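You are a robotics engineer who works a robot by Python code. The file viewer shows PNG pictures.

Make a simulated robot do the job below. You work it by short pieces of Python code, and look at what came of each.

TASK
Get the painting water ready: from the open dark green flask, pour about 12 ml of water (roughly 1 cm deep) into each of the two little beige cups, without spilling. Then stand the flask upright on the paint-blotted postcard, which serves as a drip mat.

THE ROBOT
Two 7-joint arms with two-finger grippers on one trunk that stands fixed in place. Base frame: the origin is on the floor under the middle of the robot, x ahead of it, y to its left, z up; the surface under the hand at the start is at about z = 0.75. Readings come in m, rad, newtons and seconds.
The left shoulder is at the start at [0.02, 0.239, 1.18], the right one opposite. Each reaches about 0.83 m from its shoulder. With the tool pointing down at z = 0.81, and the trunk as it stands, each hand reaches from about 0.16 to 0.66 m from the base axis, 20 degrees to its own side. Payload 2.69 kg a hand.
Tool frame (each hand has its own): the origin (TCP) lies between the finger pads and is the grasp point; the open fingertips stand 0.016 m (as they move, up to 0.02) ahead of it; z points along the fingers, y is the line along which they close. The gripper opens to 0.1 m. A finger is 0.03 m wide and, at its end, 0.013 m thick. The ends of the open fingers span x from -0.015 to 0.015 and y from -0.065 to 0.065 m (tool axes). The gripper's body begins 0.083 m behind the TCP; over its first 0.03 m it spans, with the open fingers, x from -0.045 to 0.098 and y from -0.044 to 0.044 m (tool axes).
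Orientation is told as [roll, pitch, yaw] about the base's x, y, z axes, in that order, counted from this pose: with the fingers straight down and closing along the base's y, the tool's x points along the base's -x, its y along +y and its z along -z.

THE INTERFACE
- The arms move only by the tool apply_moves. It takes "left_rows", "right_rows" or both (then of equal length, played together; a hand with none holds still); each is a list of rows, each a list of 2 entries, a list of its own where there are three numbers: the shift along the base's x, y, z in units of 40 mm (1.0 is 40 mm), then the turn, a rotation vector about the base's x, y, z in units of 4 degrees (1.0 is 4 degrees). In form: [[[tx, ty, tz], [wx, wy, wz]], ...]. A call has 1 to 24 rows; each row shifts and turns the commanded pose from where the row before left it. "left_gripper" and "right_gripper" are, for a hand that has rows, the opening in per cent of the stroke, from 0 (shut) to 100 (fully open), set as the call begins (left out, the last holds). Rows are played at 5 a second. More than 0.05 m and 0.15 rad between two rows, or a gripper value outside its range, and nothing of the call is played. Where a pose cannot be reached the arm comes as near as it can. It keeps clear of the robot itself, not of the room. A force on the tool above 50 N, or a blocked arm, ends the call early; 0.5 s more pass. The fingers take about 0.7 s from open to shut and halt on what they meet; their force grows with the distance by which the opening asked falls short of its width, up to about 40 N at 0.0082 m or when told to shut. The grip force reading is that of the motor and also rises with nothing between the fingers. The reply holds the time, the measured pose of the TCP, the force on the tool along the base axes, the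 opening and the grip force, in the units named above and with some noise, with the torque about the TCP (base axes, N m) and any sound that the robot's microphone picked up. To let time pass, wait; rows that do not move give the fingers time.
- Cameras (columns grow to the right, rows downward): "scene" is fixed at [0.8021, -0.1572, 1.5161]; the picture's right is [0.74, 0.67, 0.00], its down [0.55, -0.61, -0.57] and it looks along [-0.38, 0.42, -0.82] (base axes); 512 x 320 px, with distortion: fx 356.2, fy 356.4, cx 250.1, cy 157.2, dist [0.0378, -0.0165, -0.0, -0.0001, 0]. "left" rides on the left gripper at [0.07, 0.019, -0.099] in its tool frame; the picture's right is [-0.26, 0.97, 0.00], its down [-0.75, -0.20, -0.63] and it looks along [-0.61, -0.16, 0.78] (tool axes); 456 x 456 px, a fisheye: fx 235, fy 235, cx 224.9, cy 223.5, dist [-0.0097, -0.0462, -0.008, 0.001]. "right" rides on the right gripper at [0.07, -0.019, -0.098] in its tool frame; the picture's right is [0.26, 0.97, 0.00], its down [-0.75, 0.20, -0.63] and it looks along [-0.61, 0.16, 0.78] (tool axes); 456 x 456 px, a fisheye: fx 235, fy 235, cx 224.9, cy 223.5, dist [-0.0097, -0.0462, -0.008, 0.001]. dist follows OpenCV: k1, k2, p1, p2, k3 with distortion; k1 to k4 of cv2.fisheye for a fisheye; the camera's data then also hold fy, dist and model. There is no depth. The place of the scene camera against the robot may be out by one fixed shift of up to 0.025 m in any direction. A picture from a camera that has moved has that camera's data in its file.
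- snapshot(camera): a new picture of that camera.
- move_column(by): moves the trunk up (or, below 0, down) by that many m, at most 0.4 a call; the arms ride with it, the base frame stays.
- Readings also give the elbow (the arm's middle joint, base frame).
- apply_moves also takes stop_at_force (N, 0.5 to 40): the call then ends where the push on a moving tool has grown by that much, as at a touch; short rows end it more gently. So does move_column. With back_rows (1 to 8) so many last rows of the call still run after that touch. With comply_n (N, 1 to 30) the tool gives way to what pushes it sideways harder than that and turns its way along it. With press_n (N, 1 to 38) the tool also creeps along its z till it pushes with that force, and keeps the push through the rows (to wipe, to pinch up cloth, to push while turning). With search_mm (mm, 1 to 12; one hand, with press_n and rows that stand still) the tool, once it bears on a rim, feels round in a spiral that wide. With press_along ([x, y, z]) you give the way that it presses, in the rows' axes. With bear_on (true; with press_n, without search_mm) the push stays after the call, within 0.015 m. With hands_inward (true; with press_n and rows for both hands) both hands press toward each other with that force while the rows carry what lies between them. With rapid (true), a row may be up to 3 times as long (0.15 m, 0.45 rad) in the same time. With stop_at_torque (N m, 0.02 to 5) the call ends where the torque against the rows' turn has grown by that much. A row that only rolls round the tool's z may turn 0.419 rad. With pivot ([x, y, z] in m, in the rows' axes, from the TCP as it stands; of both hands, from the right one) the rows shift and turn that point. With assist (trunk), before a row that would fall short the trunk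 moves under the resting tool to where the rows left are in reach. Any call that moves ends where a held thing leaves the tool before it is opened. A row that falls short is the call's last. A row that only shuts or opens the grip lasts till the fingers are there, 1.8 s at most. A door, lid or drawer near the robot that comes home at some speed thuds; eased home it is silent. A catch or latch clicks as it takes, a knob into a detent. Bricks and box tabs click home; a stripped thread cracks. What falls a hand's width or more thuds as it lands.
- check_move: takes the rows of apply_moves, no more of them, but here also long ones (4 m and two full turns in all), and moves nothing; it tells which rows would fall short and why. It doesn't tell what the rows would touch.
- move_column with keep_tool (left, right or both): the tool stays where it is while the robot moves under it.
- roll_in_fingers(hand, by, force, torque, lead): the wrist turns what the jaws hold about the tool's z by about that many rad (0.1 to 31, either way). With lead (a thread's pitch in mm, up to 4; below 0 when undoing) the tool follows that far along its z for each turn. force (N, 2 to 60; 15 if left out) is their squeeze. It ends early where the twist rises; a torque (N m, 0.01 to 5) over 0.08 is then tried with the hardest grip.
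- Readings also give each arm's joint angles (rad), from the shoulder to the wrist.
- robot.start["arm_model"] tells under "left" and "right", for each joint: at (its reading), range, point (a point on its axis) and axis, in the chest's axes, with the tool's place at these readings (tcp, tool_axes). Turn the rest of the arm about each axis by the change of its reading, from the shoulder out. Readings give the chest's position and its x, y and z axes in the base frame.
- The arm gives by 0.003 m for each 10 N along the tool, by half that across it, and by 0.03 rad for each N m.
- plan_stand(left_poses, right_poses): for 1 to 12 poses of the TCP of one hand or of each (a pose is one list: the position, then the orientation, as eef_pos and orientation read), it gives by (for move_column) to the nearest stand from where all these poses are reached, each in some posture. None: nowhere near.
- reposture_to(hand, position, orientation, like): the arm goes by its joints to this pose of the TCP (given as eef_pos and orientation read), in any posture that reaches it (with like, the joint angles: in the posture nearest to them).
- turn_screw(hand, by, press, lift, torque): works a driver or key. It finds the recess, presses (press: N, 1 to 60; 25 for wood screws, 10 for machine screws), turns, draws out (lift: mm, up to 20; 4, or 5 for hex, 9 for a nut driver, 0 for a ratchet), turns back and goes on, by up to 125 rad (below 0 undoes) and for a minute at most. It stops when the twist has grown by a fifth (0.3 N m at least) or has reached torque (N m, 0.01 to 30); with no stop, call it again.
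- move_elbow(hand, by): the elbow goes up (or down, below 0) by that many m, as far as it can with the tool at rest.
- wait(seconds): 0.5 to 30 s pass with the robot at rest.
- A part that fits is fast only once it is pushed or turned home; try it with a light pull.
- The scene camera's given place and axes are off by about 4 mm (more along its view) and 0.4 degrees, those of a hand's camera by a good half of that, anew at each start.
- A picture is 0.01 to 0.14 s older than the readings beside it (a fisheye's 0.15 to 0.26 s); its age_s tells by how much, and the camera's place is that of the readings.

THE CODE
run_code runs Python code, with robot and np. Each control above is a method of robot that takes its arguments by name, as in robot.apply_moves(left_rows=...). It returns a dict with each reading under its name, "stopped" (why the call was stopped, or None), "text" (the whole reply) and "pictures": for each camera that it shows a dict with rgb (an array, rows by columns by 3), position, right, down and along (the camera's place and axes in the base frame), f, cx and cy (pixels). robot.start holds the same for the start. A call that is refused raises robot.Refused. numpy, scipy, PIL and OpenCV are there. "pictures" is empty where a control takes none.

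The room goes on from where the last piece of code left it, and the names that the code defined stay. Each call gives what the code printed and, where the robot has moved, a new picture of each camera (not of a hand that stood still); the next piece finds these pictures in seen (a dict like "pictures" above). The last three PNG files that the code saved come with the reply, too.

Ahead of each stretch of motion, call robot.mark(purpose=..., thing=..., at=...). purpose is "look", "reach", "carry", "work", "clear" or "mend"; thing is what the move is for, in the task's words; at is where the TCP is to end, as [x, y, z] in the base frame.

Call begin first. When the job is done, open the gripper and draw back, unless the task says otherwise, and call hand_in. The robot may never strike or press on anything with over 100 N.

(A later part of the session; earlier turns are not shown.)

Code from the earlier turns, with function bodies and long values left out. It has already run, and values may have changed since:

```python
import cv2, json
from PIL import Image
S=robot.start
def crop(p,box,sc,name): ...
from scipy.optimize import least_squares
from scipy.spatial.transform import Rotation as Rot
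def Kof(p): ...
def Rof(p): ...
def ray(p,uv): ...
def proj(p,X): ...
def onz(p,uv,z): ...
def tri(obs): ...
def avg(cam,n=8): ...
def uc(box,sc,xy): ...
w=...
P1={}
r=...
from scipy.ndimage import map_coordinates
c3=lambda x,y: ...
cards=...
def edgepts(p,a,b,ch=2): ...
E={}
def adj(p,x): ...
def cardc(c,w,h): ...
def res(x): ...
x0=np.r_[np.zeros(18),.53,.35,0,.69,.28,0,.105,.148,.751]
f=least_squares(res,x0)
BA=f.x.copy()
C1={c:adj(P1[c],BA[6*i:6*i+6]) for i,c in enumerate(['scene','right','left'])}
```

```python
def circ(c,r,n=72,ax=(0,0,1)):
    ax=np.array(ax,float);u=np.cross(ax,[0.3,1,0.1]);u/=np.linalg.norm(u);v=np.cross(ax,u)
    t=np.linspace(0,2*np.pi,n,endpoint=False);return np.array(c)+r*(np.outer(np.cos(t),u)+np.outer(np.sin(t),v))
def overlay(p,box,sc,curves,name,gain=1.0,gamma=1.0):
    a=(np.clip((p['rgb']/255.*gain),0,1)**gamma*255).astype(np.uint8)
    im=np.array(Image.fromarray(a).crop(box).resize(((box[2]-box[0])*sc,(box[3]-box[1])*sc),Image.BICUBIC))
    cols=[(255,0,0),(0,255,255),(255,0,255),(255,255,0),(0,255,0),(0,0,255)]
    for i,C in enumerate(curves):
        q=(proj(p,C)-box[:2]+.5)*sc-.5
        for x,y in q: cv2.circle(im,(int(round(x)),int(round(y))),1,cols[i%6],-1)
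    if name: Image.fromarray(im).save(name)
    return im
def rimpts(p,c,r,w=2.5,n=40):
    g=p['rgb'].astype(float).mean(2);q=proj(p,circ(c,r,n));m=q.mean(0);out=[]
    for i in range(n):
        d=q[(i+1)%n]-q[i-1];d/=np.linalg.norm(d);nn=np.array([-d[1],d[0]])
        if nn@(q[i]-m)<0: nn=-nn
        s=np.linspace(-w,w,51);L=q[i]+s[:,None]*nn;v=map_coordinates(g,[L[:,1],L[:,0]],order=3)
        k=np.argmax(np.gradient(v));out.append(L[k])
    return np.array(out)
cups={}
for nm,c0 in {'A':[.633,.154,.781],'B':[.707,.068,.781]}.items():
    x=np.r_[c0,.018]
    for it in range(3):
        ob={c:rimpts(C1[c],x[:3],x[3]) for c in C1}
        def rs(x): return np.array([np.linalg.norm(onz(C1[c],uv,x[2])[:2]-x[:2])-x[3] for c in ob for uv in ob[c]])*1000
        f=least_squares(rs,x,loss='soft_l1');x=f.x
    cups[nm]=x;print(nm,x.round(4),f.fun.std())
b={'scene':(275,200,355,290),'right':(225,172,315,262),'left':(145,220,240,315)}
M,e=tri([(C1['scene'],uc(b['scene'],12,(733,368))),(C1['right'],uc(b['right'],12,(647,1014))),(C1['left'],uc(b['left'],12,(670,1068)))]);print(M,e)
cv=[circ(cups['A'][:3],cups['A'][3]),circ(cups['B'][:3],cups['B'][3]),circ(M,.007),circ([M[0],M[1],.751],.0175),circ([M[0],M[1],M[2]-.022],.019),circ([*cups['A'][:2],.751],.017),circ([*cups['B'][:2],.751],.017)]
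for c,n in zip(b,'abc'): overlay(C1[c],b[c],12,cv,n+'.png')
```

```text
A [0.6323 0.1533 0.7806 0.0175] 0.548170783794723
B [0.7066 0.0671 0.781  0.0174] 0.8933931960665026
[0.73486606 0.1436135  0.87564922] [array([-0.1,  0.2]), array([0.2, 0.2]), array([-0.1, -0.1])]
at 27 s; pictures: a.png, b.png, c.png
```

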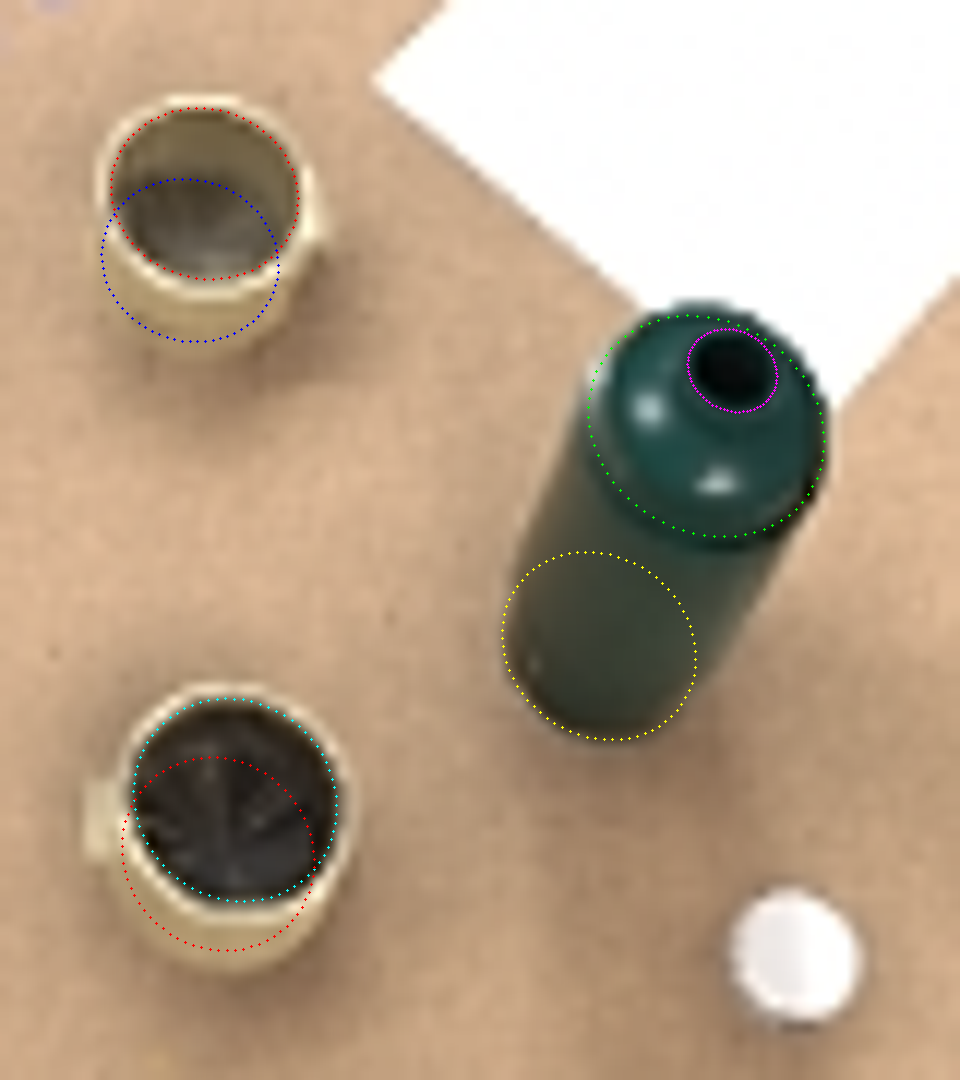

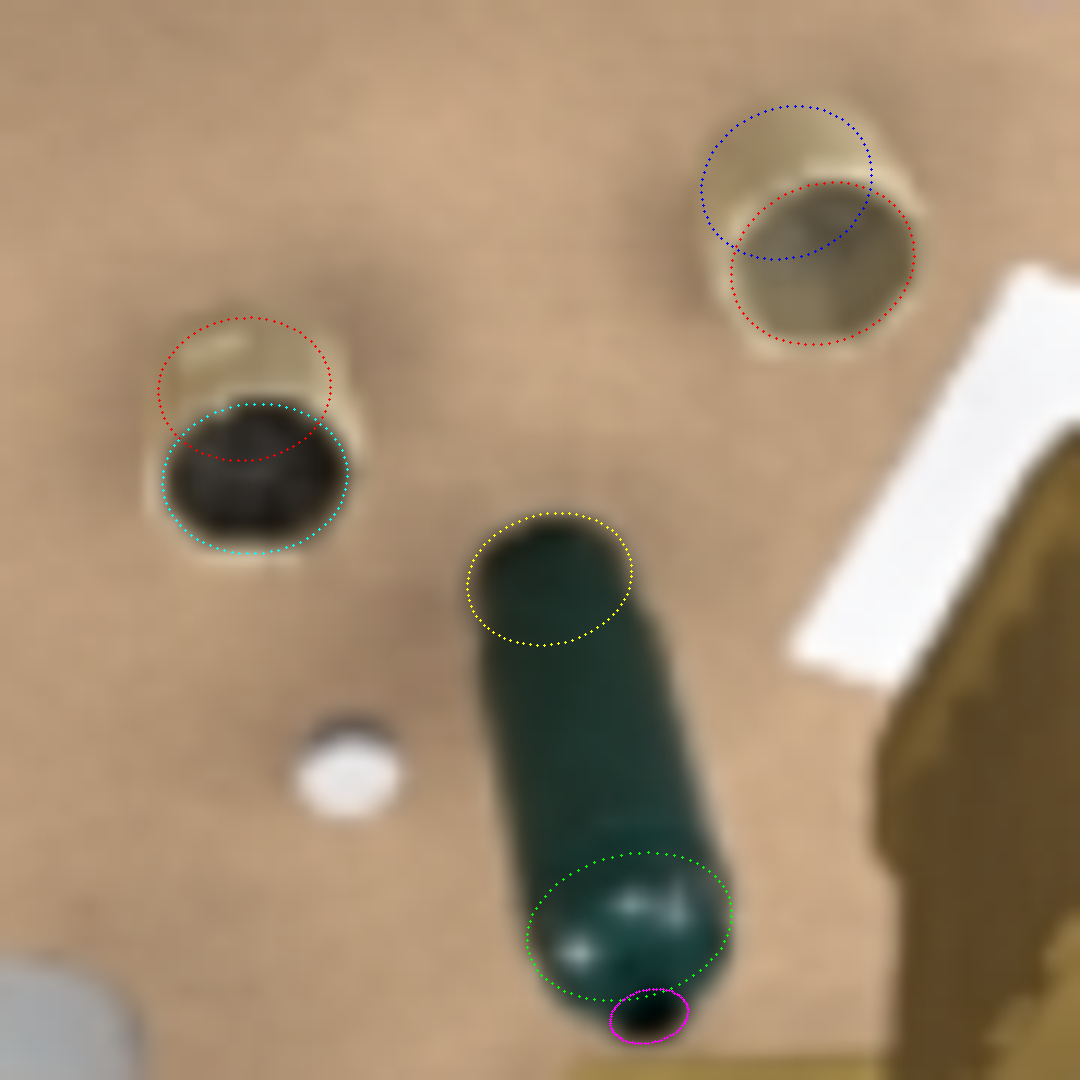

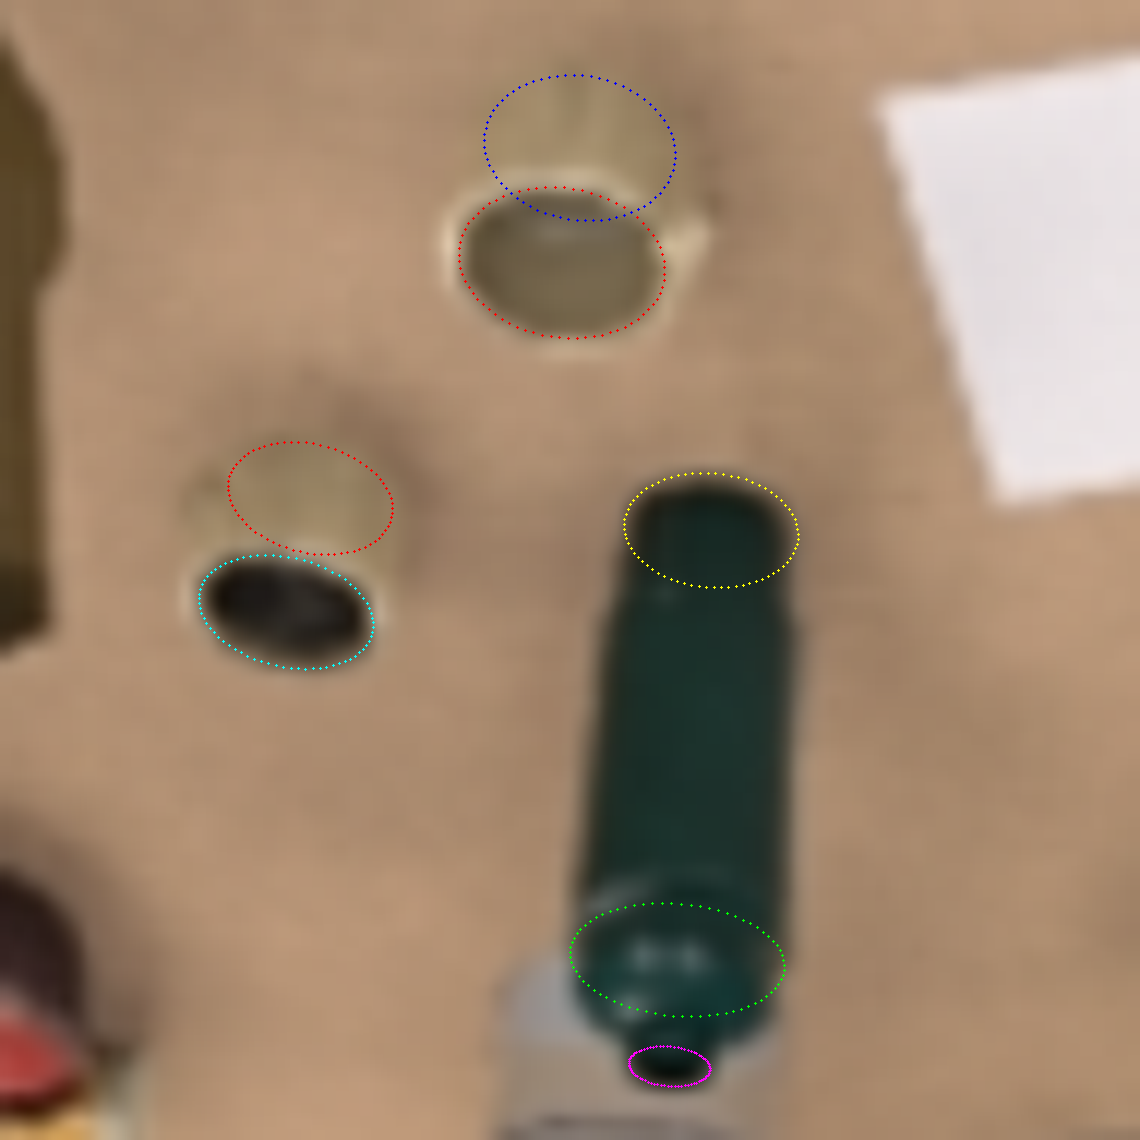

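```python
AM=S['arm_model']
R0=np.diag([-1.,1,-1])
def ori2R(o): return Rot.from_euler('xyz',o).as_matrix()@R0
def R2ori(R): return Rot.from_matrix(R@R0.T).as_euler('xyz')
d2r=np.pi/180
def toolR(az,beta,rho=0):
    return Rot.from_euler('z',az*d2r).as_matrix()@Rot.from_euler('y',-(90-beta)*d2r).as_matrix()@R0@Rot.from_euler('z',rho*d2r).as_matrix()
def fk(q,h='left',cp=None,ca=None):
    m=AM[h];R=np.eye(3);t=np.zeros(3);pts=[];axs=[]
    for i in range(7):
        p=np.array(m['point'][i]);a=np.array(m['axis'][i]);a=a/np.linalg.norm(a)
        pts.append(R@p+t);axs.append(R@a)
        Ri=Rot.from_rotvec(a*(q[i]-m['at'][i])).as_matrix()
        t=t+R@(p-Ri@p);R=R@Ri
    Rc=np.array(S['chest axes'] if ca is None else ca).T;cp=np.array(S['chest position'] if cp is None else cp)
    return cp+Rc@(R@np.array(m['tcp'])+t),Rc@R@np.array(m['tool_axes']).T,cp+np.array(pts)@Rc.T,np.array(axs)@Rc.T
q0=np.array(w['left_joint angles'])
p,R,_,_=fk(q0);print(p,R2ori(R),w['left_eef_pos'])
p,R,_,_=fk(w['right_joint angles'],'right');print(p,R2ori(R),w['right_eef_pos'])
for q4 in [0.035,.3,.6,.9,1.2]:
    q=q0.copy();q[3]=q4;P=fk(q)[2];print(q4,np.linalg.norm(P[5]-P[1]))
BETA=40;ZG=.825;FL=np.array([.7349,.1436]);D=.8757-ZG
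a_t=np.array([-np.cos(BETA*d2r),0,-np.sin(BETA*d2r)])
def pourR(theta,az,bp):
    c=(np.cos(theta*d2r)-np.sin(BETA*d2r)*np.sin(bp*d2r))/(np.cos(BETA*d2r)*np.cos(bp*d2r))
    rho=np.arccos(np.clip(c,-1,1))/d2r
    return toolR(az,bp,rho),rho
def pourpose(cup,theta,az,bp,h=.022,back=.006):
    R,rho=pourR(theta,az,bp);a=R@a_t;hd=np.r_[a[:2]/np.linalg.norm(a[:2]),0]
    dn=np.array([0,0,-1.])+a*a[2];dn/=np.linalg.norm(dn)
    lip=cups[cup][:3]+[0,0,h]-back*hd
    return lip-.0065*dn-D*a,R
poses=[(np.r_[FL,ZG],toolR(-5,BETA))]+[pourpose(c,t,-5,28) for c in 'BA' for t in (75,95)]+[(np.array([.541,.36,ZG]),toolR(10,BETA))]
for p,R in poses: print(p.round(3),R2ori(R).round(2),(R@a_t).round(2))
r=robot.plan_stand(left_poses=[list(p)+list(R2ori(R)) for p,R in poses]);print(r)
```

```text
[0.38845971 0.28406389 1.03172901] [-0.00095105 -0.01417322 -0.0006057 ] [0.4062, 0.2833, 1.024]
[ 0.46971858 -0.03811273  1.1206025 ] [-0.00324403 -0.01724196 -0.00098133] [0.4875, -0.0402, 1.1121]
0.035 0.6209337825704581
0.3 0.621887537636522
0.6 0.6098384021466329
0.9 0.584117331680496
1.2 0.5453053065988118
[0.735 0.144 0.825] [ 0.   -0.87 -0.09] [0. 0. 1.]
[0.745 0.109 0.796] [ 1.08  0.06 -1.69] [-0.65 -0.71  0.26]
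[0.753 0.098 0.814] [ 0.99  0.53 -1.98] [-0.83 -0.56 -0.09]
[0.671 0.195 0.796] [ 1.08  0.06 -1.69] [-0.65 -0.71  0.26]
[0.679 0.185 0.813] [ 0.99  0.53 -1.98] [-0.83 -0.56 -0.09]
[0.541 0.36  0.825] [ 0.   -0.87  0.17] [-0. -0.  1.]
{'stopped': None, 'text': 'by: -0.3', 'by': -0.3, 'pictures': {}}
at 27 s; pictures: scene
```

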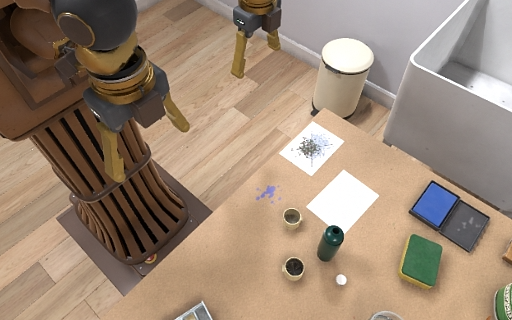

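```python
def stand(p,R): return robot.plan_stand(left_poses=[list(map(float,p))+list(map(float,R2ori(R)))])['by']
def wd(p,R,by): return np.linalg.norm(p-.205*R[:,2]-[.0208,.2395,1.18+(by or 0)])
for p,R in poses:
    by=stand(p,R);print(p.round(3),by,round(wd(p,R,by),3))
for be in (20,30,35,40):
    for az in (-8,10):
        p,R=np.r_[FL,ZG],toolR(az,be);by=stand(p,R);print('grasp',be,az,by,round(wd(p,R,by),3))
for bp in (15,22,28):
    for az in (-12,0,12):
        for th in (75,92):
            p,R=pourpose('B',th,az,bp);by=stand(p,R);print('B',bp,az,th,by,round(wd(p,R,by),3))
```

```text
[0.735 0.144 0.825] -0.2 0.564
[0.745 0.109 0.796] -0.3 0.556
[0.753 0.098 0.814] -0.3 0.567
[0.671 0.195 0.796] -0.2 0.479
[0.679 0.185 0.813] -0.2 0.484
[0.541 0.36  0.825] 0.0 0.438
grasp 20 -8 -0.3 0.528
grasp 20 10 -0.3 0.54
grasp 30 -8 -0.2 0.546
grasp 30 10 -0.3 0.556
grasp 35 -8 -0.2 0.554
grasp 35 10 -0.2 0.564
grasp 40 -8 -0.2 0.564
grasp 40 10 -0.1 0.586
B 15 -12 75 -0.3 0.545
B 15 -12 92 -0.3 0.547
B 15 0 75 -0.3 0.539
B 15 0 92 -0.3 0.542
B 15 12 75 -0.2 0.558
B 15 12 92 -0.3 0.547
B 22 -12 75 -0.3 0.552
B 22 -12 92 -0.3 0.557
B 22 0 75 -0.3 0.545
B 22 0 92 -0.3 0.552
B 22 12 75 -0.4 0.556
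B 22 12 92 -0.3 0.556
B 28 -12 75 -0.3 0.561
B 28 -12 92 -0.2 0.573
B 28 0 75 -0.2 0.561
B 28 0 92 -0.2 0.568
B 28 12 75 -0.3 0.557
B 28 12 92 -0.2 0.571
at 27 s; pictures: scene
```

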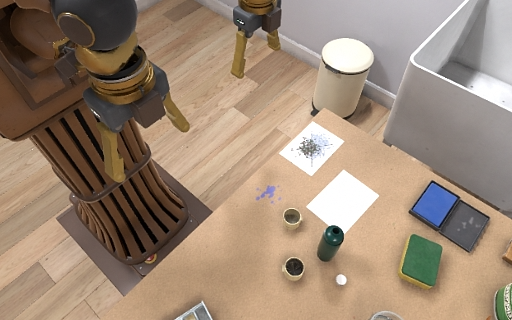

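```python
def rows_from(p0,Ra,path):
    rows=[]
    for p,R in path:
        rows.append([[float(v) for v in (p-p0)/.04],[float(v) for v in Rot.from_matrix(R@Ra.T).as_rotvec()/d2r/4]]);p0,Ra=p,R
    return rows
def lerp(a,b,n,ease=False):
    rv=Rot.from_matrix(b[1]@a[1].T).as_rotvec();out=[]
    for i in range(1,n+1):
        t=i/n
        if ease: t=t*t*(3-2*t)
        out.append((a[0]+(b[0]-a[0])*t,Rot.from_rotvec(rv*t).as_matrix()@a[1]))
    return out
cur=(np.array(w['left_eef_pos']),ori2R(w['left_orientation']))
for up in (0,.1,.2,.3):
    U=np.array([0,0,up])
    g=(poses[0][0]+U,poses[0][1])
    path=lerp(cur,g,6)+[(g[0]+[0,0,.04],g[1])]+lerp((g[0]+[0,0,.04],g[1]),(poses[1][0]+U,poses[1][1]),4)+[(p+U,R) for p,R in [poses[2],poses[1],poses[3],poses[4],poses[3]]]+lerp((poses[3][0]+U,poses[3][1]),(poses[5][0]+U,poses[5][1]),5)
    r=robot.check_move(left_rows=rows_from(*cur,path));print(up,r['text'],{k:v for k,v in r.items() if k not in('text','pictures')})
```

```text
0 left hand would fall short: row 14, 15, 16, 17, 18, 19, 20, 21 (row 14: joint 5 at its end (1 is at the shoulder); short by 0.092 m and 0.0 rad; another posture of the arm reaches the last pose; with assist the robot looks for a place from which the rows are in reach) {'stopped': None, 'left hand would fall short': 'row 14, 15, 16, 17, 18, 19, 20, 21 (row 14: joint 5 at its end (1 is at the shoulder); short by 0.092 m and 0.0 rad; another posture of the arm reaches the last pose; with assist the robot looks for a place from which the rows are in reach)'}
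0.1 left hand would fall short: row 14, 15, 16, 17, 18, 19, 20 (row 14: joint 5 at its end (1 is at the shoulder); short by 0.067 m and 0.0 rad; another posture of the arm reaches the last pose; with assist the robot looks for a place from which the rows are in reach) {'stopped': None, 'left hand would fall short': 'row 14, 15, 16, 17, 18, 19, 20 (row 14: joint 5 at its end (1 is at the shoulder); short by 0.067 m and 0.0 rad; another posture of the arm reaches the last pose; with assist the robot looks for a place from which the rows are in reach)'}
0.2 every row is in reach {'stopped': None, 'every row is in reach': ''}
0.3 every row is in reach {'stopped': None, 'every row is in reach': ''}
at 27 s; pictures: scene
```

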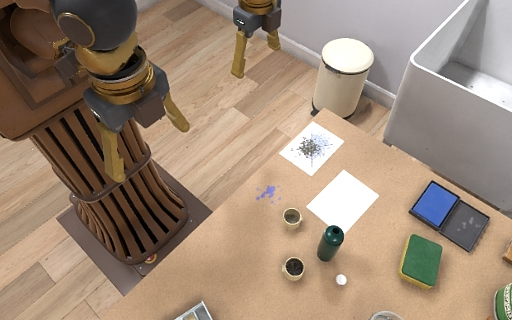

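```python
cap,e=tri([(C1['scene'],uc(b['scene'],12,(796,953))),(C1['right'],uc(b['right'],12,(349,776)))]);print('cap',cap,e)
print('jar',onz(C1['right'],c3(673,782),.751),onz(C1['left'],c3(592,915),.751),'sponge',[onz(C1['scene'],c3(*x),.751).round(3) for x in [(1195,828),(1225,722),(1292,866)]])
print('table edge',onz(C1['scene'],c3(970,323),.751),onz(C1['scene'],c3(640,635),.751))
print('sink',tri([(C1['scene'],c3(1237,172)),(C1['left'],c3(1337,594)),(C1['right'],c3(1310,738))]))
# crude tool model
def boxpts(x,y,z,n=5): return np.array(np.meshgrid(np.linspace(*x,n),np.linspace(*y,n),np.linspace(*z,n))).reshape(3,-1).T
def toolpts(wd):
    return np.vstack([boxpts((-.015,.015),(s*wd/2,s*(wd/2+.014)),(-.04,.018)) for s in(1,-1)]+[boxpts((-.015,.015),(s*.02,s*max(.044,wd/2+.014)),(-.083,-.04)) for s in(1,-1)]+[boxpts((-.045,.098),(-.044,.044),(-.125,-.083),9)])
prof=[(0,.008),(.007,.008),(.010,.014),(.015,.018),(.02,.0192)]+[(s,.0192) for s in np.linspace(.025,.125,14)]
def flaskpts(): return np.vstack([circ(a_t*(D-s),r,24,a_t) for s,r in prof])
obst={'A':(cups['A'][:2],.021,.782),'B':(cups['B'][:2],.021,.782),'cap':(cap[:2],.012,cap[2]+.002)}
def clear(p,R,pts):
    X=p+pts@R.T;o={'table':X[:,2].min()-.751}
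    for k,(c,r,z) in obst.items():
        dr=np.linalg.norm(X[:,:2]-c,axis=1)-r;dz=X[:,2]-z
        o[k]=np.min(np.where((dr>0)&(dz>0),np.hypot(dr,dz),np.maximum(dr,dz)))
    return {k:round(v*1000) for k,v in o.items()}
def vis(p,R,cup,z=.763):
    c=cups[cup];cam=p+R@np.array([.07,.019,-.099]);out=''
    for X in circ([c[0],c[1],z],.017,36):
        L=X+np.linspace(0.01,1,200)[:,None]*(cam-X)
        t=(.781-z)/(cam[2]-z)
        if np.linalg.norm((X+t*(cam-X))[:2]-c[:2])>.0175: out+='_';continue
        T=(L-p)@R;s=D-T@a_t;rr=np.linalg.norm(T-np.outer(T@a_t,a_t),axis=1)
        fl=np.any((s>0)&(s<.125)&(rr<np.interp(s,*zip(*prof))))
        fi=np.any((abs(T[:,0])<.015)&(abs(T[:,1])>.019)&(abs(T[:,1])<.036)&(T[:,2]<.018))
        out+='F' if fl else 'g' if fi else 'o'
    v=cam-[c[0],c[1],z]
    return out,round(np.arcsin(v[2]/np.linalg.norm(v))/d2r),round(np.linalg.norm(v),3)
for BETA,ZG in [(40,.825),(40,.817),(45,.815),(35,.828)]:
    D=.8757-ZG;a_t=np.array([-np.cos(BETA*d2r),0,-np.sin(BETA*d2r)])
    print(BETA,ZG,'grasp',clear(np.r_[FL,ZG],toolR(-28,BETA),toolpts(.07)))
    for bp in (20,28,35):
        for th in (75,88):
            p,R=pourpose('B',th,-28,bp)
            print('  ',bp,th,round(pourR(th,-28,bp)[1]),clear(p,R,toolpts(.038)),clear(p,R,flaskpts()),vis(p,R,'B'),round(wd(p,R,-.22),3))
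```

```text
cap [0.7923652  0.11864807 0.75740428] [array([-0.1,  0.1]), array([0., 0.])]
jar [0.90882745 0.06970312 0.751     ] [0.91089932 0.06179781 0.751     ] sponge [array([0.877, 0.208, 0.751]), array([0.855, 0.293, 0.751]), array([0.939, 0.229, 0.751])]
table edge [0.48135301 0.49571392 0.751     ] [0.48115322 0.0506247  0.751     ]
sink (array([0.59739508, 0.72052414, 0.8591824 ]), [array([ 0. , -0.8]), array([0.2, 0.4]), array([-0.5, -0.4])])
40 0.825 grasp {'table': 51, 'A': 24, 'B': 23, 'cap': 68}
   20 75 87 {'table': 7, 'A': 11, 'B': 7, 'cap': 18} {'table': 8, 'A': 87, 'B': 4, 'cap': 3} ('________gggggg______________________', 33, np.float64(0.151)) 0.578
   20 88 105 {'table': 17, 'A': 18, 'B': 15, 'cap': 18} {'table': 35, 'A': 90, 'B': 9, 'cap': 28} ('____ooooooooooooo___________________', 45, np.float64(0.16)) 0.579
   28 75 94 {'table': 7, 'A': 24, 'B': 11, 'cap': 16} {'table': 7, 'A': 87, 'B': 4, 'cap': 4} ('_____gggoooooooo____________________', 40, np.float64(0.157)) 0.585
   28 88 113 {'table': 16, 'A': 28, 'B': 19, 'cap': 20} {'table': 35, 'A': 91, 'B': 9, 'cap': 29} ('__oooooooooooooFF___________________', 53, np.float64(0.165)) 0.588
   35 75 100 {'table': 6, 'A': 35, 'B': 14, 'cap': 16} {'table': 7, 'A': 88, 'B': 4, 'cap': 4} ('___ggooooooooFFF____________________', 46, np.float64(0.162)) 0.596
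   35 88 122 {'table': 17, 'A': 36, 'B': 22, 'cap': 23} {'table': 35, 'A': 93, 'B': 9, 'cap': 32} ('ooooooooooooFFFFF___________________', 59, np.float64(0.169)) 0.6
40 0.817 grasp {'table': 43, 'A': 17, 'B': 17, 'cap': 64}
   20 75 87 {'table': 5, 'A': 11, 'B': 13, 'cap': 10} {'table': 8, 'A': 87, 'B': 4, 'cap': 3} ('_________ggg________________________', 31, np.float64(0.153)) 0.585
   20 88 105 {'table': 17, 'A': 19, 'B': 21, 'cap': 16} {'table': 35, 'A': 90, 'B': 9, 'cap': 28} ('____oooooooooooo____________________', 44, np.float64(0.162)) 0.586
   28 75 94 {'table': 5, 'A': 25, 'B': 17, 'cap': 8} {'table': 7, 'A': 87, 'B': 4, 'cap': 4} ('_____ggoooooooo_____________________', 38, np.float64(0.159)) 0.592
   28 88 113 {'table': 16, 'A': 29, 'B': 25, 'cap': 18} {'table': 35, 'A': 91, 'B': 9, 'cap': 29} ('__oooooooooooFFFF___________________', 51, np.float64(0.167)) 0.595
   35 75 100 {'table': 4, 'A': 35, 'B': 20, 'cap': 8} {'table': 7, 'A': 88, 'B': 4, 'cap': 4} ('___gooooooooFFFF____________________', 44, np.float64(0.164)) 0.603
   35 88 122 {'table': 17, 'A': 38, 'B': 28, 'cap': 20} {'table': 35, 'A': 93, 'B': 9, 'cap': 32} ('ooooooooooFFFFFFF___________________', 58, np.float64(0.171)) 0.607
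45 0.815 grasp {'table': 41, 'A': 25, 'B': 15, 'cap': 63}
   20 75 89 {'table': 5, 'A': 12, 'B': 12, 'cap': 11} {'table': 8, 'A': 89, 'B': 4, 'cap': 7} ('________ggggg_______________________', 33, np.float64(0.15)) 0.589
   20 88 108 {'table': 16, 'A': 19, 'B': 21, 'cap': 18} {'table': 35, 'A': 93, 'B': 9, 'cap': 31} ('___oooooooooooooo___________________', 47, np.float64(0.159)) 0.59
   28 75 97 {'table': 4, 'A': 26, 'B': 16, 'cap': 7} {'table': 7, 'A': 90, 'B': 4, 'cap': 7} ('____ggooooooooo_____________________', 40, np.float64(0.156)) 0.597
   28 88 118 {'table': 16, 'A': 29, 'B': 25, 'cap': 20} {'table': 35, 'A': 93, 'B': 9, 'cap': 33} ('_ooooooooooooFFFF___________________', 55, np.float64(0.165)) 0.599
   35 75 105 {'table': 3, 'A': 36, 'B': 19, 'cap': 5} {'table': 7, 'A': 90, 'B': 4, 'cap': 8} ('__goooooooooFFFF____________________', 47, np.float64(0.161)) 0.607
   35 88 130 {'table': 17, 'A': 40, 'B': 29, 'cap': 24} {'table': 35, 'A': 94, 'B': 9, 'cap': 38} ('ooooooooFFFFFFFFF__________________o', 62, np.float64(0.169)) 0.612
35 0.828 grasp {'table': 44, 'A': 16, 'B': 26, 'cap': 69}
   20 75 85 {'table': 8, 'A': 9, 'B': 7, 'cap': 20} {'table': 8, 'A': 85, 'B': 4, 'cap': 3} ('_________gggg_______________________', 31, np.float64(0.154)) 0.573
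   20 88 102 {'table': 17, 'A': 17, 'B': 15, 'cap': 19} {'table': 35, 'A': 88, 'B': 9, 'cap': 27} ('_____ooooooooooog___________________', 43, np.float64(0.162)) 0.573
   28 75 91 {'table': 8, 'A': 23, 'B': 10, 'cap': 20} {'table': 7, 'A': 85, 'B': 4, 'cap': 3} ('______ggggoooooo____________________', 38, np.float64(0.159)) 0.58
   28 88 109 {'table': 17, 'A': 29, 'B': 17, 'cap': 20} {'table': 35, 'A': 89, 'B': 9, 'cap': 28} ('___ooooooooooooFF___________________', 50, np.float64(0.167)) 0.582
   35 75 96 {'table': 7, 'A': 33, 'B': 12, 'cap': 21} {'table': 7, 'A': 85, 'B': 4, 'cap': 3} ('____ggoooooooFFF____________________', 43, np.float64(0.164)) 0.59
   35 88 116 {'table': 17, 'A': 35, 'B': 20, 'cap': 22} {'table': 35, 'A': 90, 'B': 9, 'cap': 28} ('_oooooooooooFFFFF___________________', 56, np.float64(0.17)) 0.594
at 27 s; pictures: none, as the robot has not moved
```

```python
BETA,ZG=40,.825;D=.8757-ZG;a_t=np.array([-np.cos(BETA*d2r),0,-np.sin(BETA*d2r)])
AZ=-28;BP=33
G=(np.r_[FL,ZG],toolR(AZ,BETA));PRE=(G[0]-.09*G[1][:,2],G[1])
CARD=(np.array([.541,.3597,ZG]),toolR(-12,BETA))
for up in (.1,.13,.16,.18,.2,.22):
    U=np.array([0,0,up]);sh=lambda P:(P[0]+U,P[1])
    path=lerp(cur,sh(PRE),4)+[sh(P) for P in [G,(G[0]+[0,0,.02],G[1]),pourpose('B',25,AZ,38,.1),pourpose('B',50,AZ,BP,.075),pourpose('B',75,AZ,BP),pourpose('B',85,AZ,BP),pourpose('B',95,AZ,BP),pourpose('B',70,AZ,BP,.05),pourpose('A',70,AZ,BP,.05),pourpose('A',85,AZ,BP),pourpose('A',100,AZ,BP),pourpose('A',75,AZ,BP),pourpose('A',50,AZ,BP,.075),pourpose('A',25,AZ,38,.13),(CARD[0]+[0,0,.04],CARD[1]),CARD]]
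    r=robot.check_move(left_rows=rows_from(*cur,path));print(up,r['text'])
```

```text
0.1 every row is in reach
0.13 every row is in reach
0.16 every row is in reach
0.18 every row is in reach
0.2 every row is in reach
0.22 every row is in reach
at 27 s; pictures: scene
```

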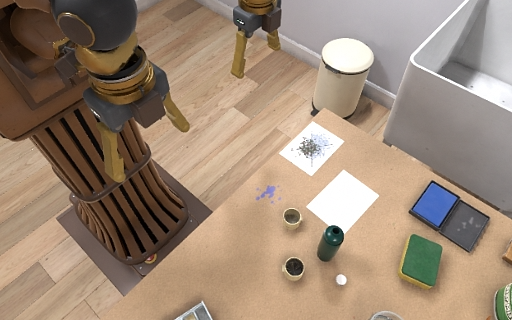

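```python
def pose(r): return (np.array(r['left_eef_pos']),ori2R(r['left_orientation']))
robot.mark(purpose='reach',thing='dark green flask',at=[float(v) for v in G[0]])
r=robot.move_column(by=-.18);print(r['text'])
cmd=pose(r)
def go(path,**k):
    global cmd,last
    r=robot.apply_moves(left_rows=rows_from(*cmd,path),**k);cmd=path[-1];last=r
    m=pose(r)
    if r['stopped']: print('STOPPED',r['stopped']);cmd=m
    print('t',r['clock'],'err mm',((m[0]-path[-1][0])*1000).round(1),'deg',(Rot.from_matrix(m[1]@path[-1][1].T).as_rotvec()/d2r).round(2),'q',r['left_joint angles'],'w',r['left_gripper_width'],r['left_gripper_force'],'F',r['left_wrist_force'])
    return r
path=lerp(cmd,PRE,16,True)
ts=np.arange(1,17)/16;ts=ts*ts*(3-2*ts)
path=[(p+[0,0,.02*np.sin(np.pi*t)],R) for (p,R),t in zip(path,ts)]
c=robot.check_move(left_rows=rows_from(*cmd,path+[G]))['text'];print(c)
if 'every row' in c and not r['stopped']:
    r=go(path,left_gripper=75);print(r['text'])
```

```text
clock: 29.7
left_eef_pos: [0.4062, 0.2846, 0.8455]
left_orientation: [-0.001, 0.003, -0.002]
left_wrist_force: [0.5, -0.3, 0.2]
left_wrist_torque: [0.02, -0.01, 0.03]
left_gripper_width: 0.0998
left_gripper_force: 0.0
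left_joint angles: [2.691, 0.042, -0.119, 2.04, 0.028, -0.634, -0.147]
left_elbow: [0.1865, 0.2564, 1.2785]
right_eef_pos: [0.4892, -0.0388, 0.9329]
right_orientation: [-0.002, 0.001, -0.002]
right_wrist_force: [0.2, -0.2, 0.4]
right_wrist_torque: [-0.02, 0.01, 0.0]
right_gripper_width: 0.0996
right_gripper_force: 0.2
right_joint angles: [2.564, -0.223, 0.368, 1.396, -0.037, -1.117, 0.443]
right_elbow: [0.2125, -0.1546, 1.2469]
trunk travel left (down, up): [-0.227, 0.463]
chest position: [0.0163, 0.0008, 0.9998]
chest axes: [[0.9999, 0.0, -0.0172], [0.0, 1.0, 0.0], [0.0172, 0.0, 0.9999]]
every row is in reach
t 33.4 err mm [-1.2 -0.5 -2.3] deg [-0.31 -0.18  0.05] q [2.253, 0.356, 0.41, 1.485, -0.131, -0.084, -0.579] w 0.075 0.0 F [-0.1, -0.2, 0.1]
clock: 33.4
left_eef_pos: [0.6728, 0.1755, 0.8806]
left_orientation: [-0.005, -0.878, -0.484]
left_wrist_force: [-0.1, -0.2, 0.1]
left_wrist_torque: [0.0, 0.0, -0.02]
left_gripper_width: 0.075
left_gripper_force: 0.0
left_joint angles: [2.253, 0.356, 0.41, 1.485, -0.131, -0.084, -0.579]
left_elbow: [0.2756, 0.3404, 1.1714]
right_eef_pos: [0.4886, -0.039, 0.9307]
right_orientation: [-0.002, 0.001, -0.002]
right_wrist_force: [0.8, 1.2, -1.0]
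right_wrist_torque: [-0.01, 0.0, -0.01]
right_gripper_width: 0.0996
right_gripper_force: 0.1
right_joint angles: [2.562, -0.223, 0.368, 1.398, -0.037, -1.115, 0.443]
right_elbow: [0.2125, -0.1546, 1.2469]
left joints allow a turn about the tool's z of: [3.316, -4.712]
trunk travel left (down, up): [-0.227, 0.463]
chest position: [0.0164, 0.0008, 0.9999]
chest axes: [[0.9998, 0.0, -0.0173], [0.0, 1.0, 0.0], [0.0173, 0.0, 0.9998]]
at 33 s; pictures: scene, right, left
```

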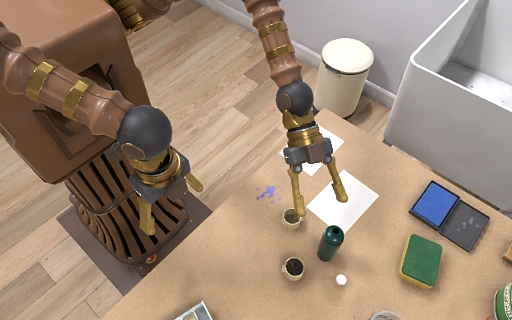

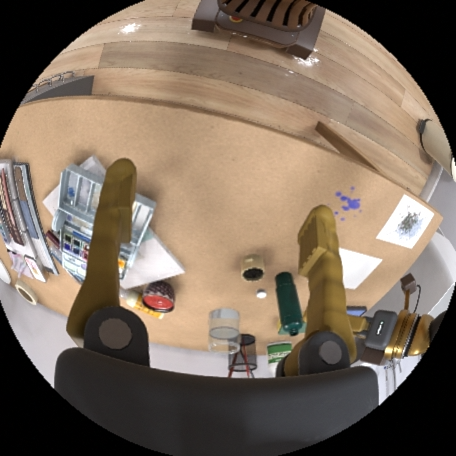

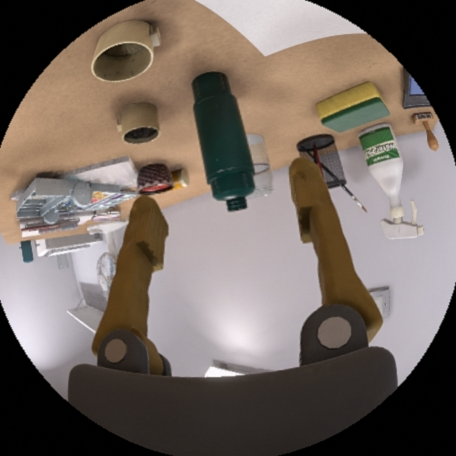

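```python
P2={c:avg(c,8)[0] for c in ['scene','right','left']}
pl=P2['left'];print(pl['position'])
cv=[circ(cups['A'][:3],cups['A'][3]),circ(cups['B'][:3],cups['B'][3]),circ(M,.007),circ([M[0],M[1],.751],.0165),circ([M[0],M[1],M[2]-.022],.019),circ([*cups['A'][:2],.751],.017),circ([*cups['B'][:2],.751],.017)]
overlay(pl,(170,60,290,225),7,cv,'a.png',gamma=.7)
overlay(pl,(80,10,180,155),8,cv,'b.png',gamma=.7)
crop(P2['right'],(330,260,456,380),8,'c.png')
# silhouette profile
v=np.r_[FL-pl['position'][:2],0];v/=np.linalg.norm(v);lat=np.array([-v[1],v[0],0])
g=pl['rgb'][:,:,0].astype(float)
for z in np.arange(.752,.882,.003):
    s=np.linspace(-.026,.026,261);q=proj(pl,np.r_[FL,z]+s[:,None]*lat);val=map_coordinates(g,[q[:,1],q[:,0]],order=3)
    gr=np.gradient(val);i=np.argmin(gr[:130]);j=130+np.argmax(gr[130:])
    print(round(z,3),round((s[j]-s[i])/2*1000,1),round((s[j]+s[i])/2*1000,1),round(val[130]))
```

```text
[0.5757 0.2482 0.8909]
0.752 17.6 -1.8 20
0.755 17.5 -1.5 21
0.758 17.6 -1.6 21
0.761 17.4 -1.6 21
0.764 17.6 -1.6 21
0.767 17.3 -1.7 26
0.77 17.7 -1.7 23
0.773 19.7 -1.7 24
0.776 20.1 -1.7 25
0.779 20.2 -1.6 30
0.782 20.2 -1.6 25
0.785 20.3 -1.5 26
0.788 20.2 -1.6 26
0.791 20.2 -1.6 26
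0.794 20.3 -1.5 27
0.797 20.2 -1.4 26
0.8 20.4 -1.4 27
0.803 20.1 -1.5 26
0.806 20.3 -1.5 27
0.809 20.1 -1.5 26
0.812 20.4 -1.4 26
0.815 20.0 -1.4 26
0.818 20.2 -1.4 25
0.821 19.8 -1.4 26
0.824 20.3 -1.3 25
0.827 20.0 -1.4 26
0.83 20.2 -1.4 25
0.833 20.3 -1.1 26
0.836 20.4 -1.4 26
0.839 20.2 -1.2 26
0.842 20.2 -1.4 45
0.845 20.3 -1.1 15
0.848 20.3 -1.5 16
0.851 17.6 -1.4 18
0.854 17.8 -1.4 19
0.857 17.8 -1.2 19
0.86 17.9 -1.5 22
0.863 16.3 -1.5 29
0.866 4.7 3.3 44
0.869 8.2 -1.4 34
0.872 7.9 -1.1 27
0.875 7.8 -1.4 41
0.878 4.5 -1.9 187
0.881 8.6 -3.6 182
at 33 s; pictures: a.png, b.png, c.png
```

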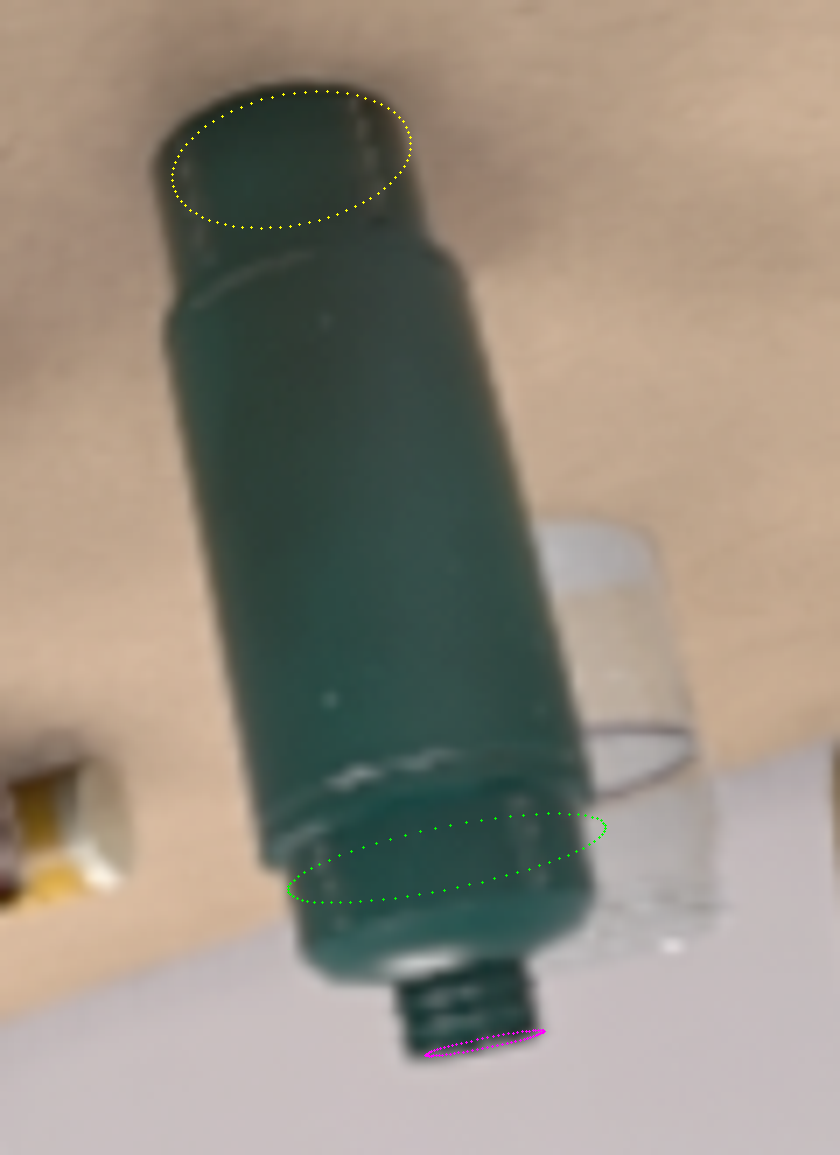

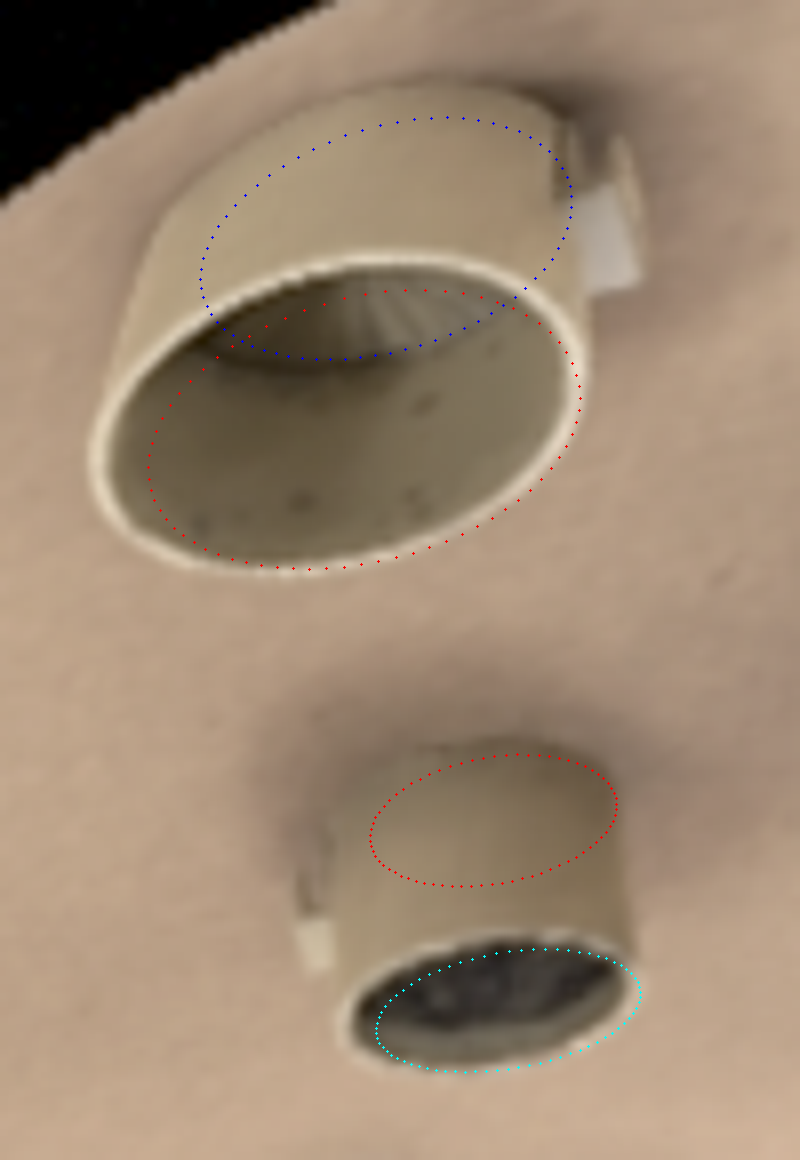

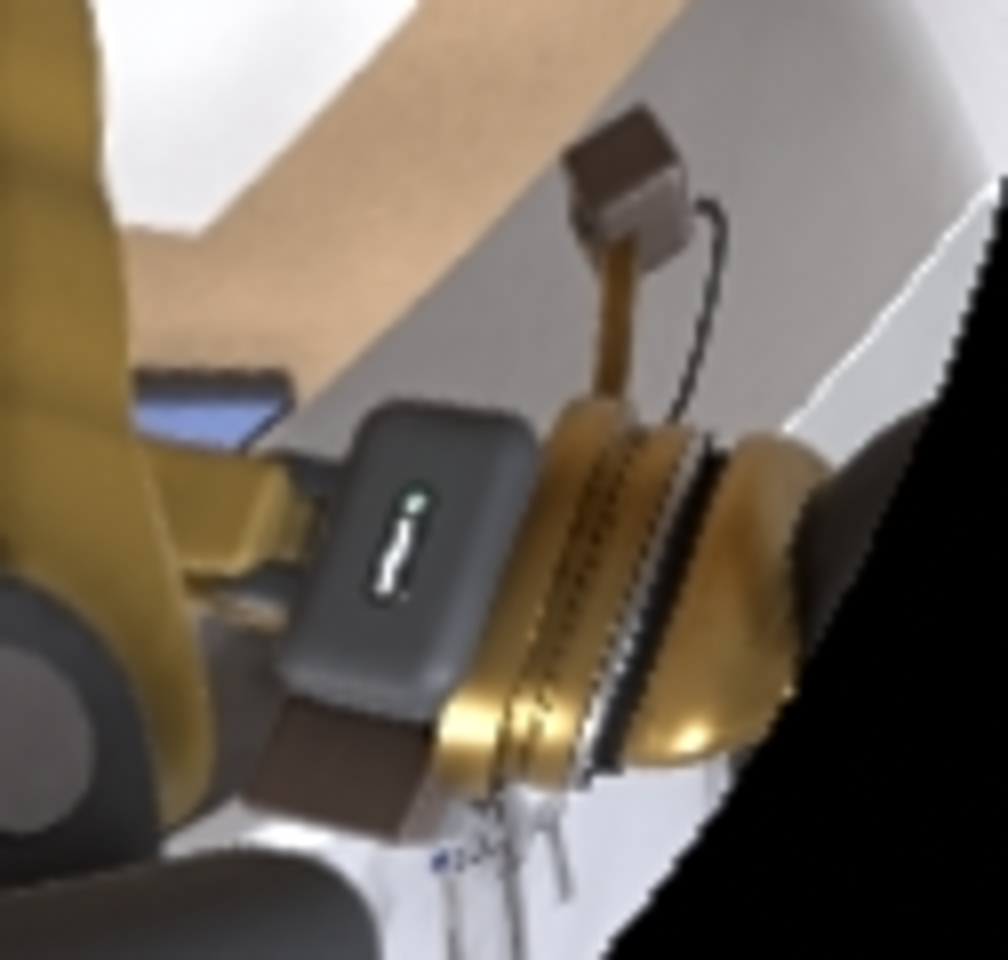

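```python
def adjm(p,x):
    R=Rof(p);return adj(p,np.r_[R@x[:3],R@x[3:6]])
obs=[]
for nm in 'AB':
    for c in C1: obs.append((nm,c,P1[c],rimpts(C1[c],cups[nm][:3],cups[nm][3])))
    x=cups[nm].copy()
    for it in range(4):
        uv=rimpts(pl,x[:3],x[3],w=5 if it==0 and nm=='A' else 2.5 if it<2 else 1.2)
        X=np.array([onz(pl,u,x[2])[:2] for u in uv])
        f=least_squares(lambda y:(np.linalg.norm(X-y[:2],axis=1)-y[2])*3000,x[[0,1,3]],loss='cauchy');x[[0,1,3]]=f.x
    print(nm,x.round(4),f.fun.std()/3);obs.append((nm,'left',pl,uv))
ci={'scene':0,'right':1,'left':2}
def cam(c,p,x): return (adj if c=='scene' else adjm)(p,x[6*ci[c]:6*ci[c]+6])
mobs=[('scene',uc(b['scene'],12,(733,368))),('right',uc(b['right'],12,(647,1014))),('left',uc(b['left'],12,(670,1068)))]
axuv=proj(pl,[np.r_[FL,z]-.0015*lat for z in(.76,.80)]+[np.r_[FL,.84]-.0013*lat])
def res2(x):
    out=[];cams={c:cam(c,P1[c],x) for c in ci}
    for (c,k,j),pts in E.items():
        C=cardc(x[18+3*k:21+3*k],x[24],x[25]);a,bb=C[j],C[(j+1)%4];d=(bb-a)/np.linalg.norm(bb-a)
        for uv in pts[::2]:
            X=onz(cams[c],uv,x[26])[:2]-a; out.append((X[0]*d[1]-X[1]*d[0])/.0007)
    for i,(nm,c,p,uv) in enumerate(obs):
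        q=cam(c,p,x);cc=x[27:30] if nm=='A' else x[30:33]
        d=np.array([np.linalg.norm(onz(q,u,cc[2])[:2]-cc[:2]) for u in uv[::2]])
        out+=list((d-d.mean())/(.0005 if p is pl else .0012))
    for c,uv in mobs: out+=list((proj(cams[c],x[33:36])[0]-uv)/.3)
    q=cam('left',pl,x)
    for uv in axuv:
        d=ray(q,uv)[:2];d/=np.linalg.norm(d);X=x[33:35]-q['position'][:2];out.append((X[0]*d[1]-X[1]*d[0])/.0003)
    sg=np.r_[[.012]*3,[.005]*3,[.0017]*3,[.003]*3,[.0017]*3,[.003]*3]
    return np.r_[out,x[:18]/sg,(x[26]-.751)/.003]
x0=np.r_[BA[:6],np.zeros(12),BA[18:],cups['A'][:3],cups['B'][:3],M]
f=least_squares(res2,x0,loss='soft_l1');BA2=f.x.copy();np.set_printoptions(suppress=True)
print(BA2[:18].reshape(3,6).round(4),BA2[18:27].round(4),BA2[27:].reshape(3,3).round(4),f.fun.std())
path=[G,(G[0]+[0,0,.02],G[1]),pourpose('B',25,AZ,38,.1),pourpose('B',50,AZ,BP,.075),pourpose('B',75,AZ,BP),pourpose('B',85,AZ,BP),pourpose('B',95,AZ,BP),pourpose('B',70,AZ,BP,.05),pourpose('A',70,AZ,BP,.05),pourpose('A',85,AZ,BP),pourpose('A',100,AZ,BP),pourpose('A',75,AZ,BP),pourpose('A',50,AZ,BP,.075),pourpose('A',25,AZ,38,.13),(CARD[0]+[0,0,.04],CARD[1]),CARD]
print(robot.check_move(left_rows=rows_from(*cmd,path))['text'])
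```

```text
A [0.6292 0.154  0.7806 0.0187] 0.1278583517151965
B [0.703  0.0679 0.781  0.0179] 0.31691995658810596
[[-0.0072 -0.0107 -0.0034  0.0008  0.0008 -0.0044]
 [ 0.0015 -0.0007  0.0007  0.0014 -0.0003 -0.0021]
 [ 0.0007 -0.0009  0.0016  0.0004 -0.0003  0.0032]] [ 0.5403  0.3601 -0.0023  0.6906  0.2795 -0.0552  0.1062  0.1495  0.7498] [[0.6311 0.154  0.7794]
 [0.7051 0.0677 0.7797]
 [0.7333 0.1441 0.8745]] 0.3689781457857293
every row is in reach
at 33 s; pictures: scene
```

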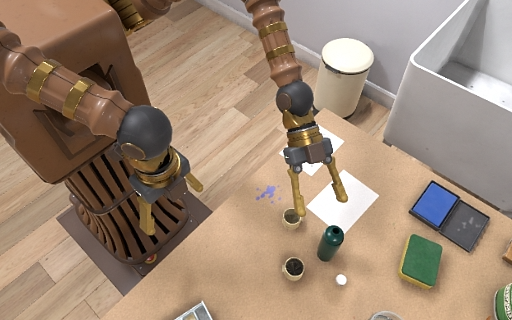

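```python
cups={'A':np.r_[BA2[27:29],.7796,.0185],'B':np.r_[BA2[30:32],.7796,.0185]}
FL=BA2[33:35].copy();ZG=.823;ZT=.8748;D=ZT-ZG
G=(np.r_[FL,ZG],toolR(AZ,BETA))
cmd=pose(last)
robot.mark(purpose='reach',thing='dark green flask',at=[float(v) for v in G[0]])
r=go(lerp(cmd,G,9,True),left_gripper=62)
P3=avg('left',5)[0]
def silh(p,c,ax,ss):
    v=c-p['position'];lat=np.cross(ax,v);lat/=np.linalg.norm(lat);g=p['rgb'][:,:,0].astype(float);o=[]
    for z in ss:
        s=np.linspace(-.025,.025,251);q=proj(p,c+ax*z+s[:,None]*lat);val=map_coordinates(g,[q[:,1],q[:,0]],order=3)
        gr=np.gradient(val);i=np.argmin(gr[:125]);j=125+np.argmax(gr[125:])
        o.append((z*1000,(s[j]-s[i])/2*1000,(s[j]+s[i])/2*1000))
    return np.array(o)
print(silh(cam('left',P3,BA2),np.r_[FL,.75],np.array([0,0,1.]),[.005,.015,.03,.05,.103,.108,.119,.122]).round(1))
crop(P3,(100,60,380,340),4,'a.png')
```

```text
t 36.5 err mm [-0.  -0.7  2.5] deg [-0.03  0.25 -0.02] q [1.97, 0.229, 0.499, 1.1, -0.129, -0.178, -0.592] w 0.062 0.0 F [-0.1, -0.4, 0.4]
[[  5.   17.5  -0.9]
 [ 15.   17.5  -0.9]
 [ 30.   20.3  -0.9]
 [ 50.   20.4  -0.8]
 [103.   18.   -0.6]
 [108.   17.9  -0.9]
 [119.   11.7  -1.9]
 [122.    8.1  -0.9]]
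at 36 s; pictures: scene, left, a.png
```

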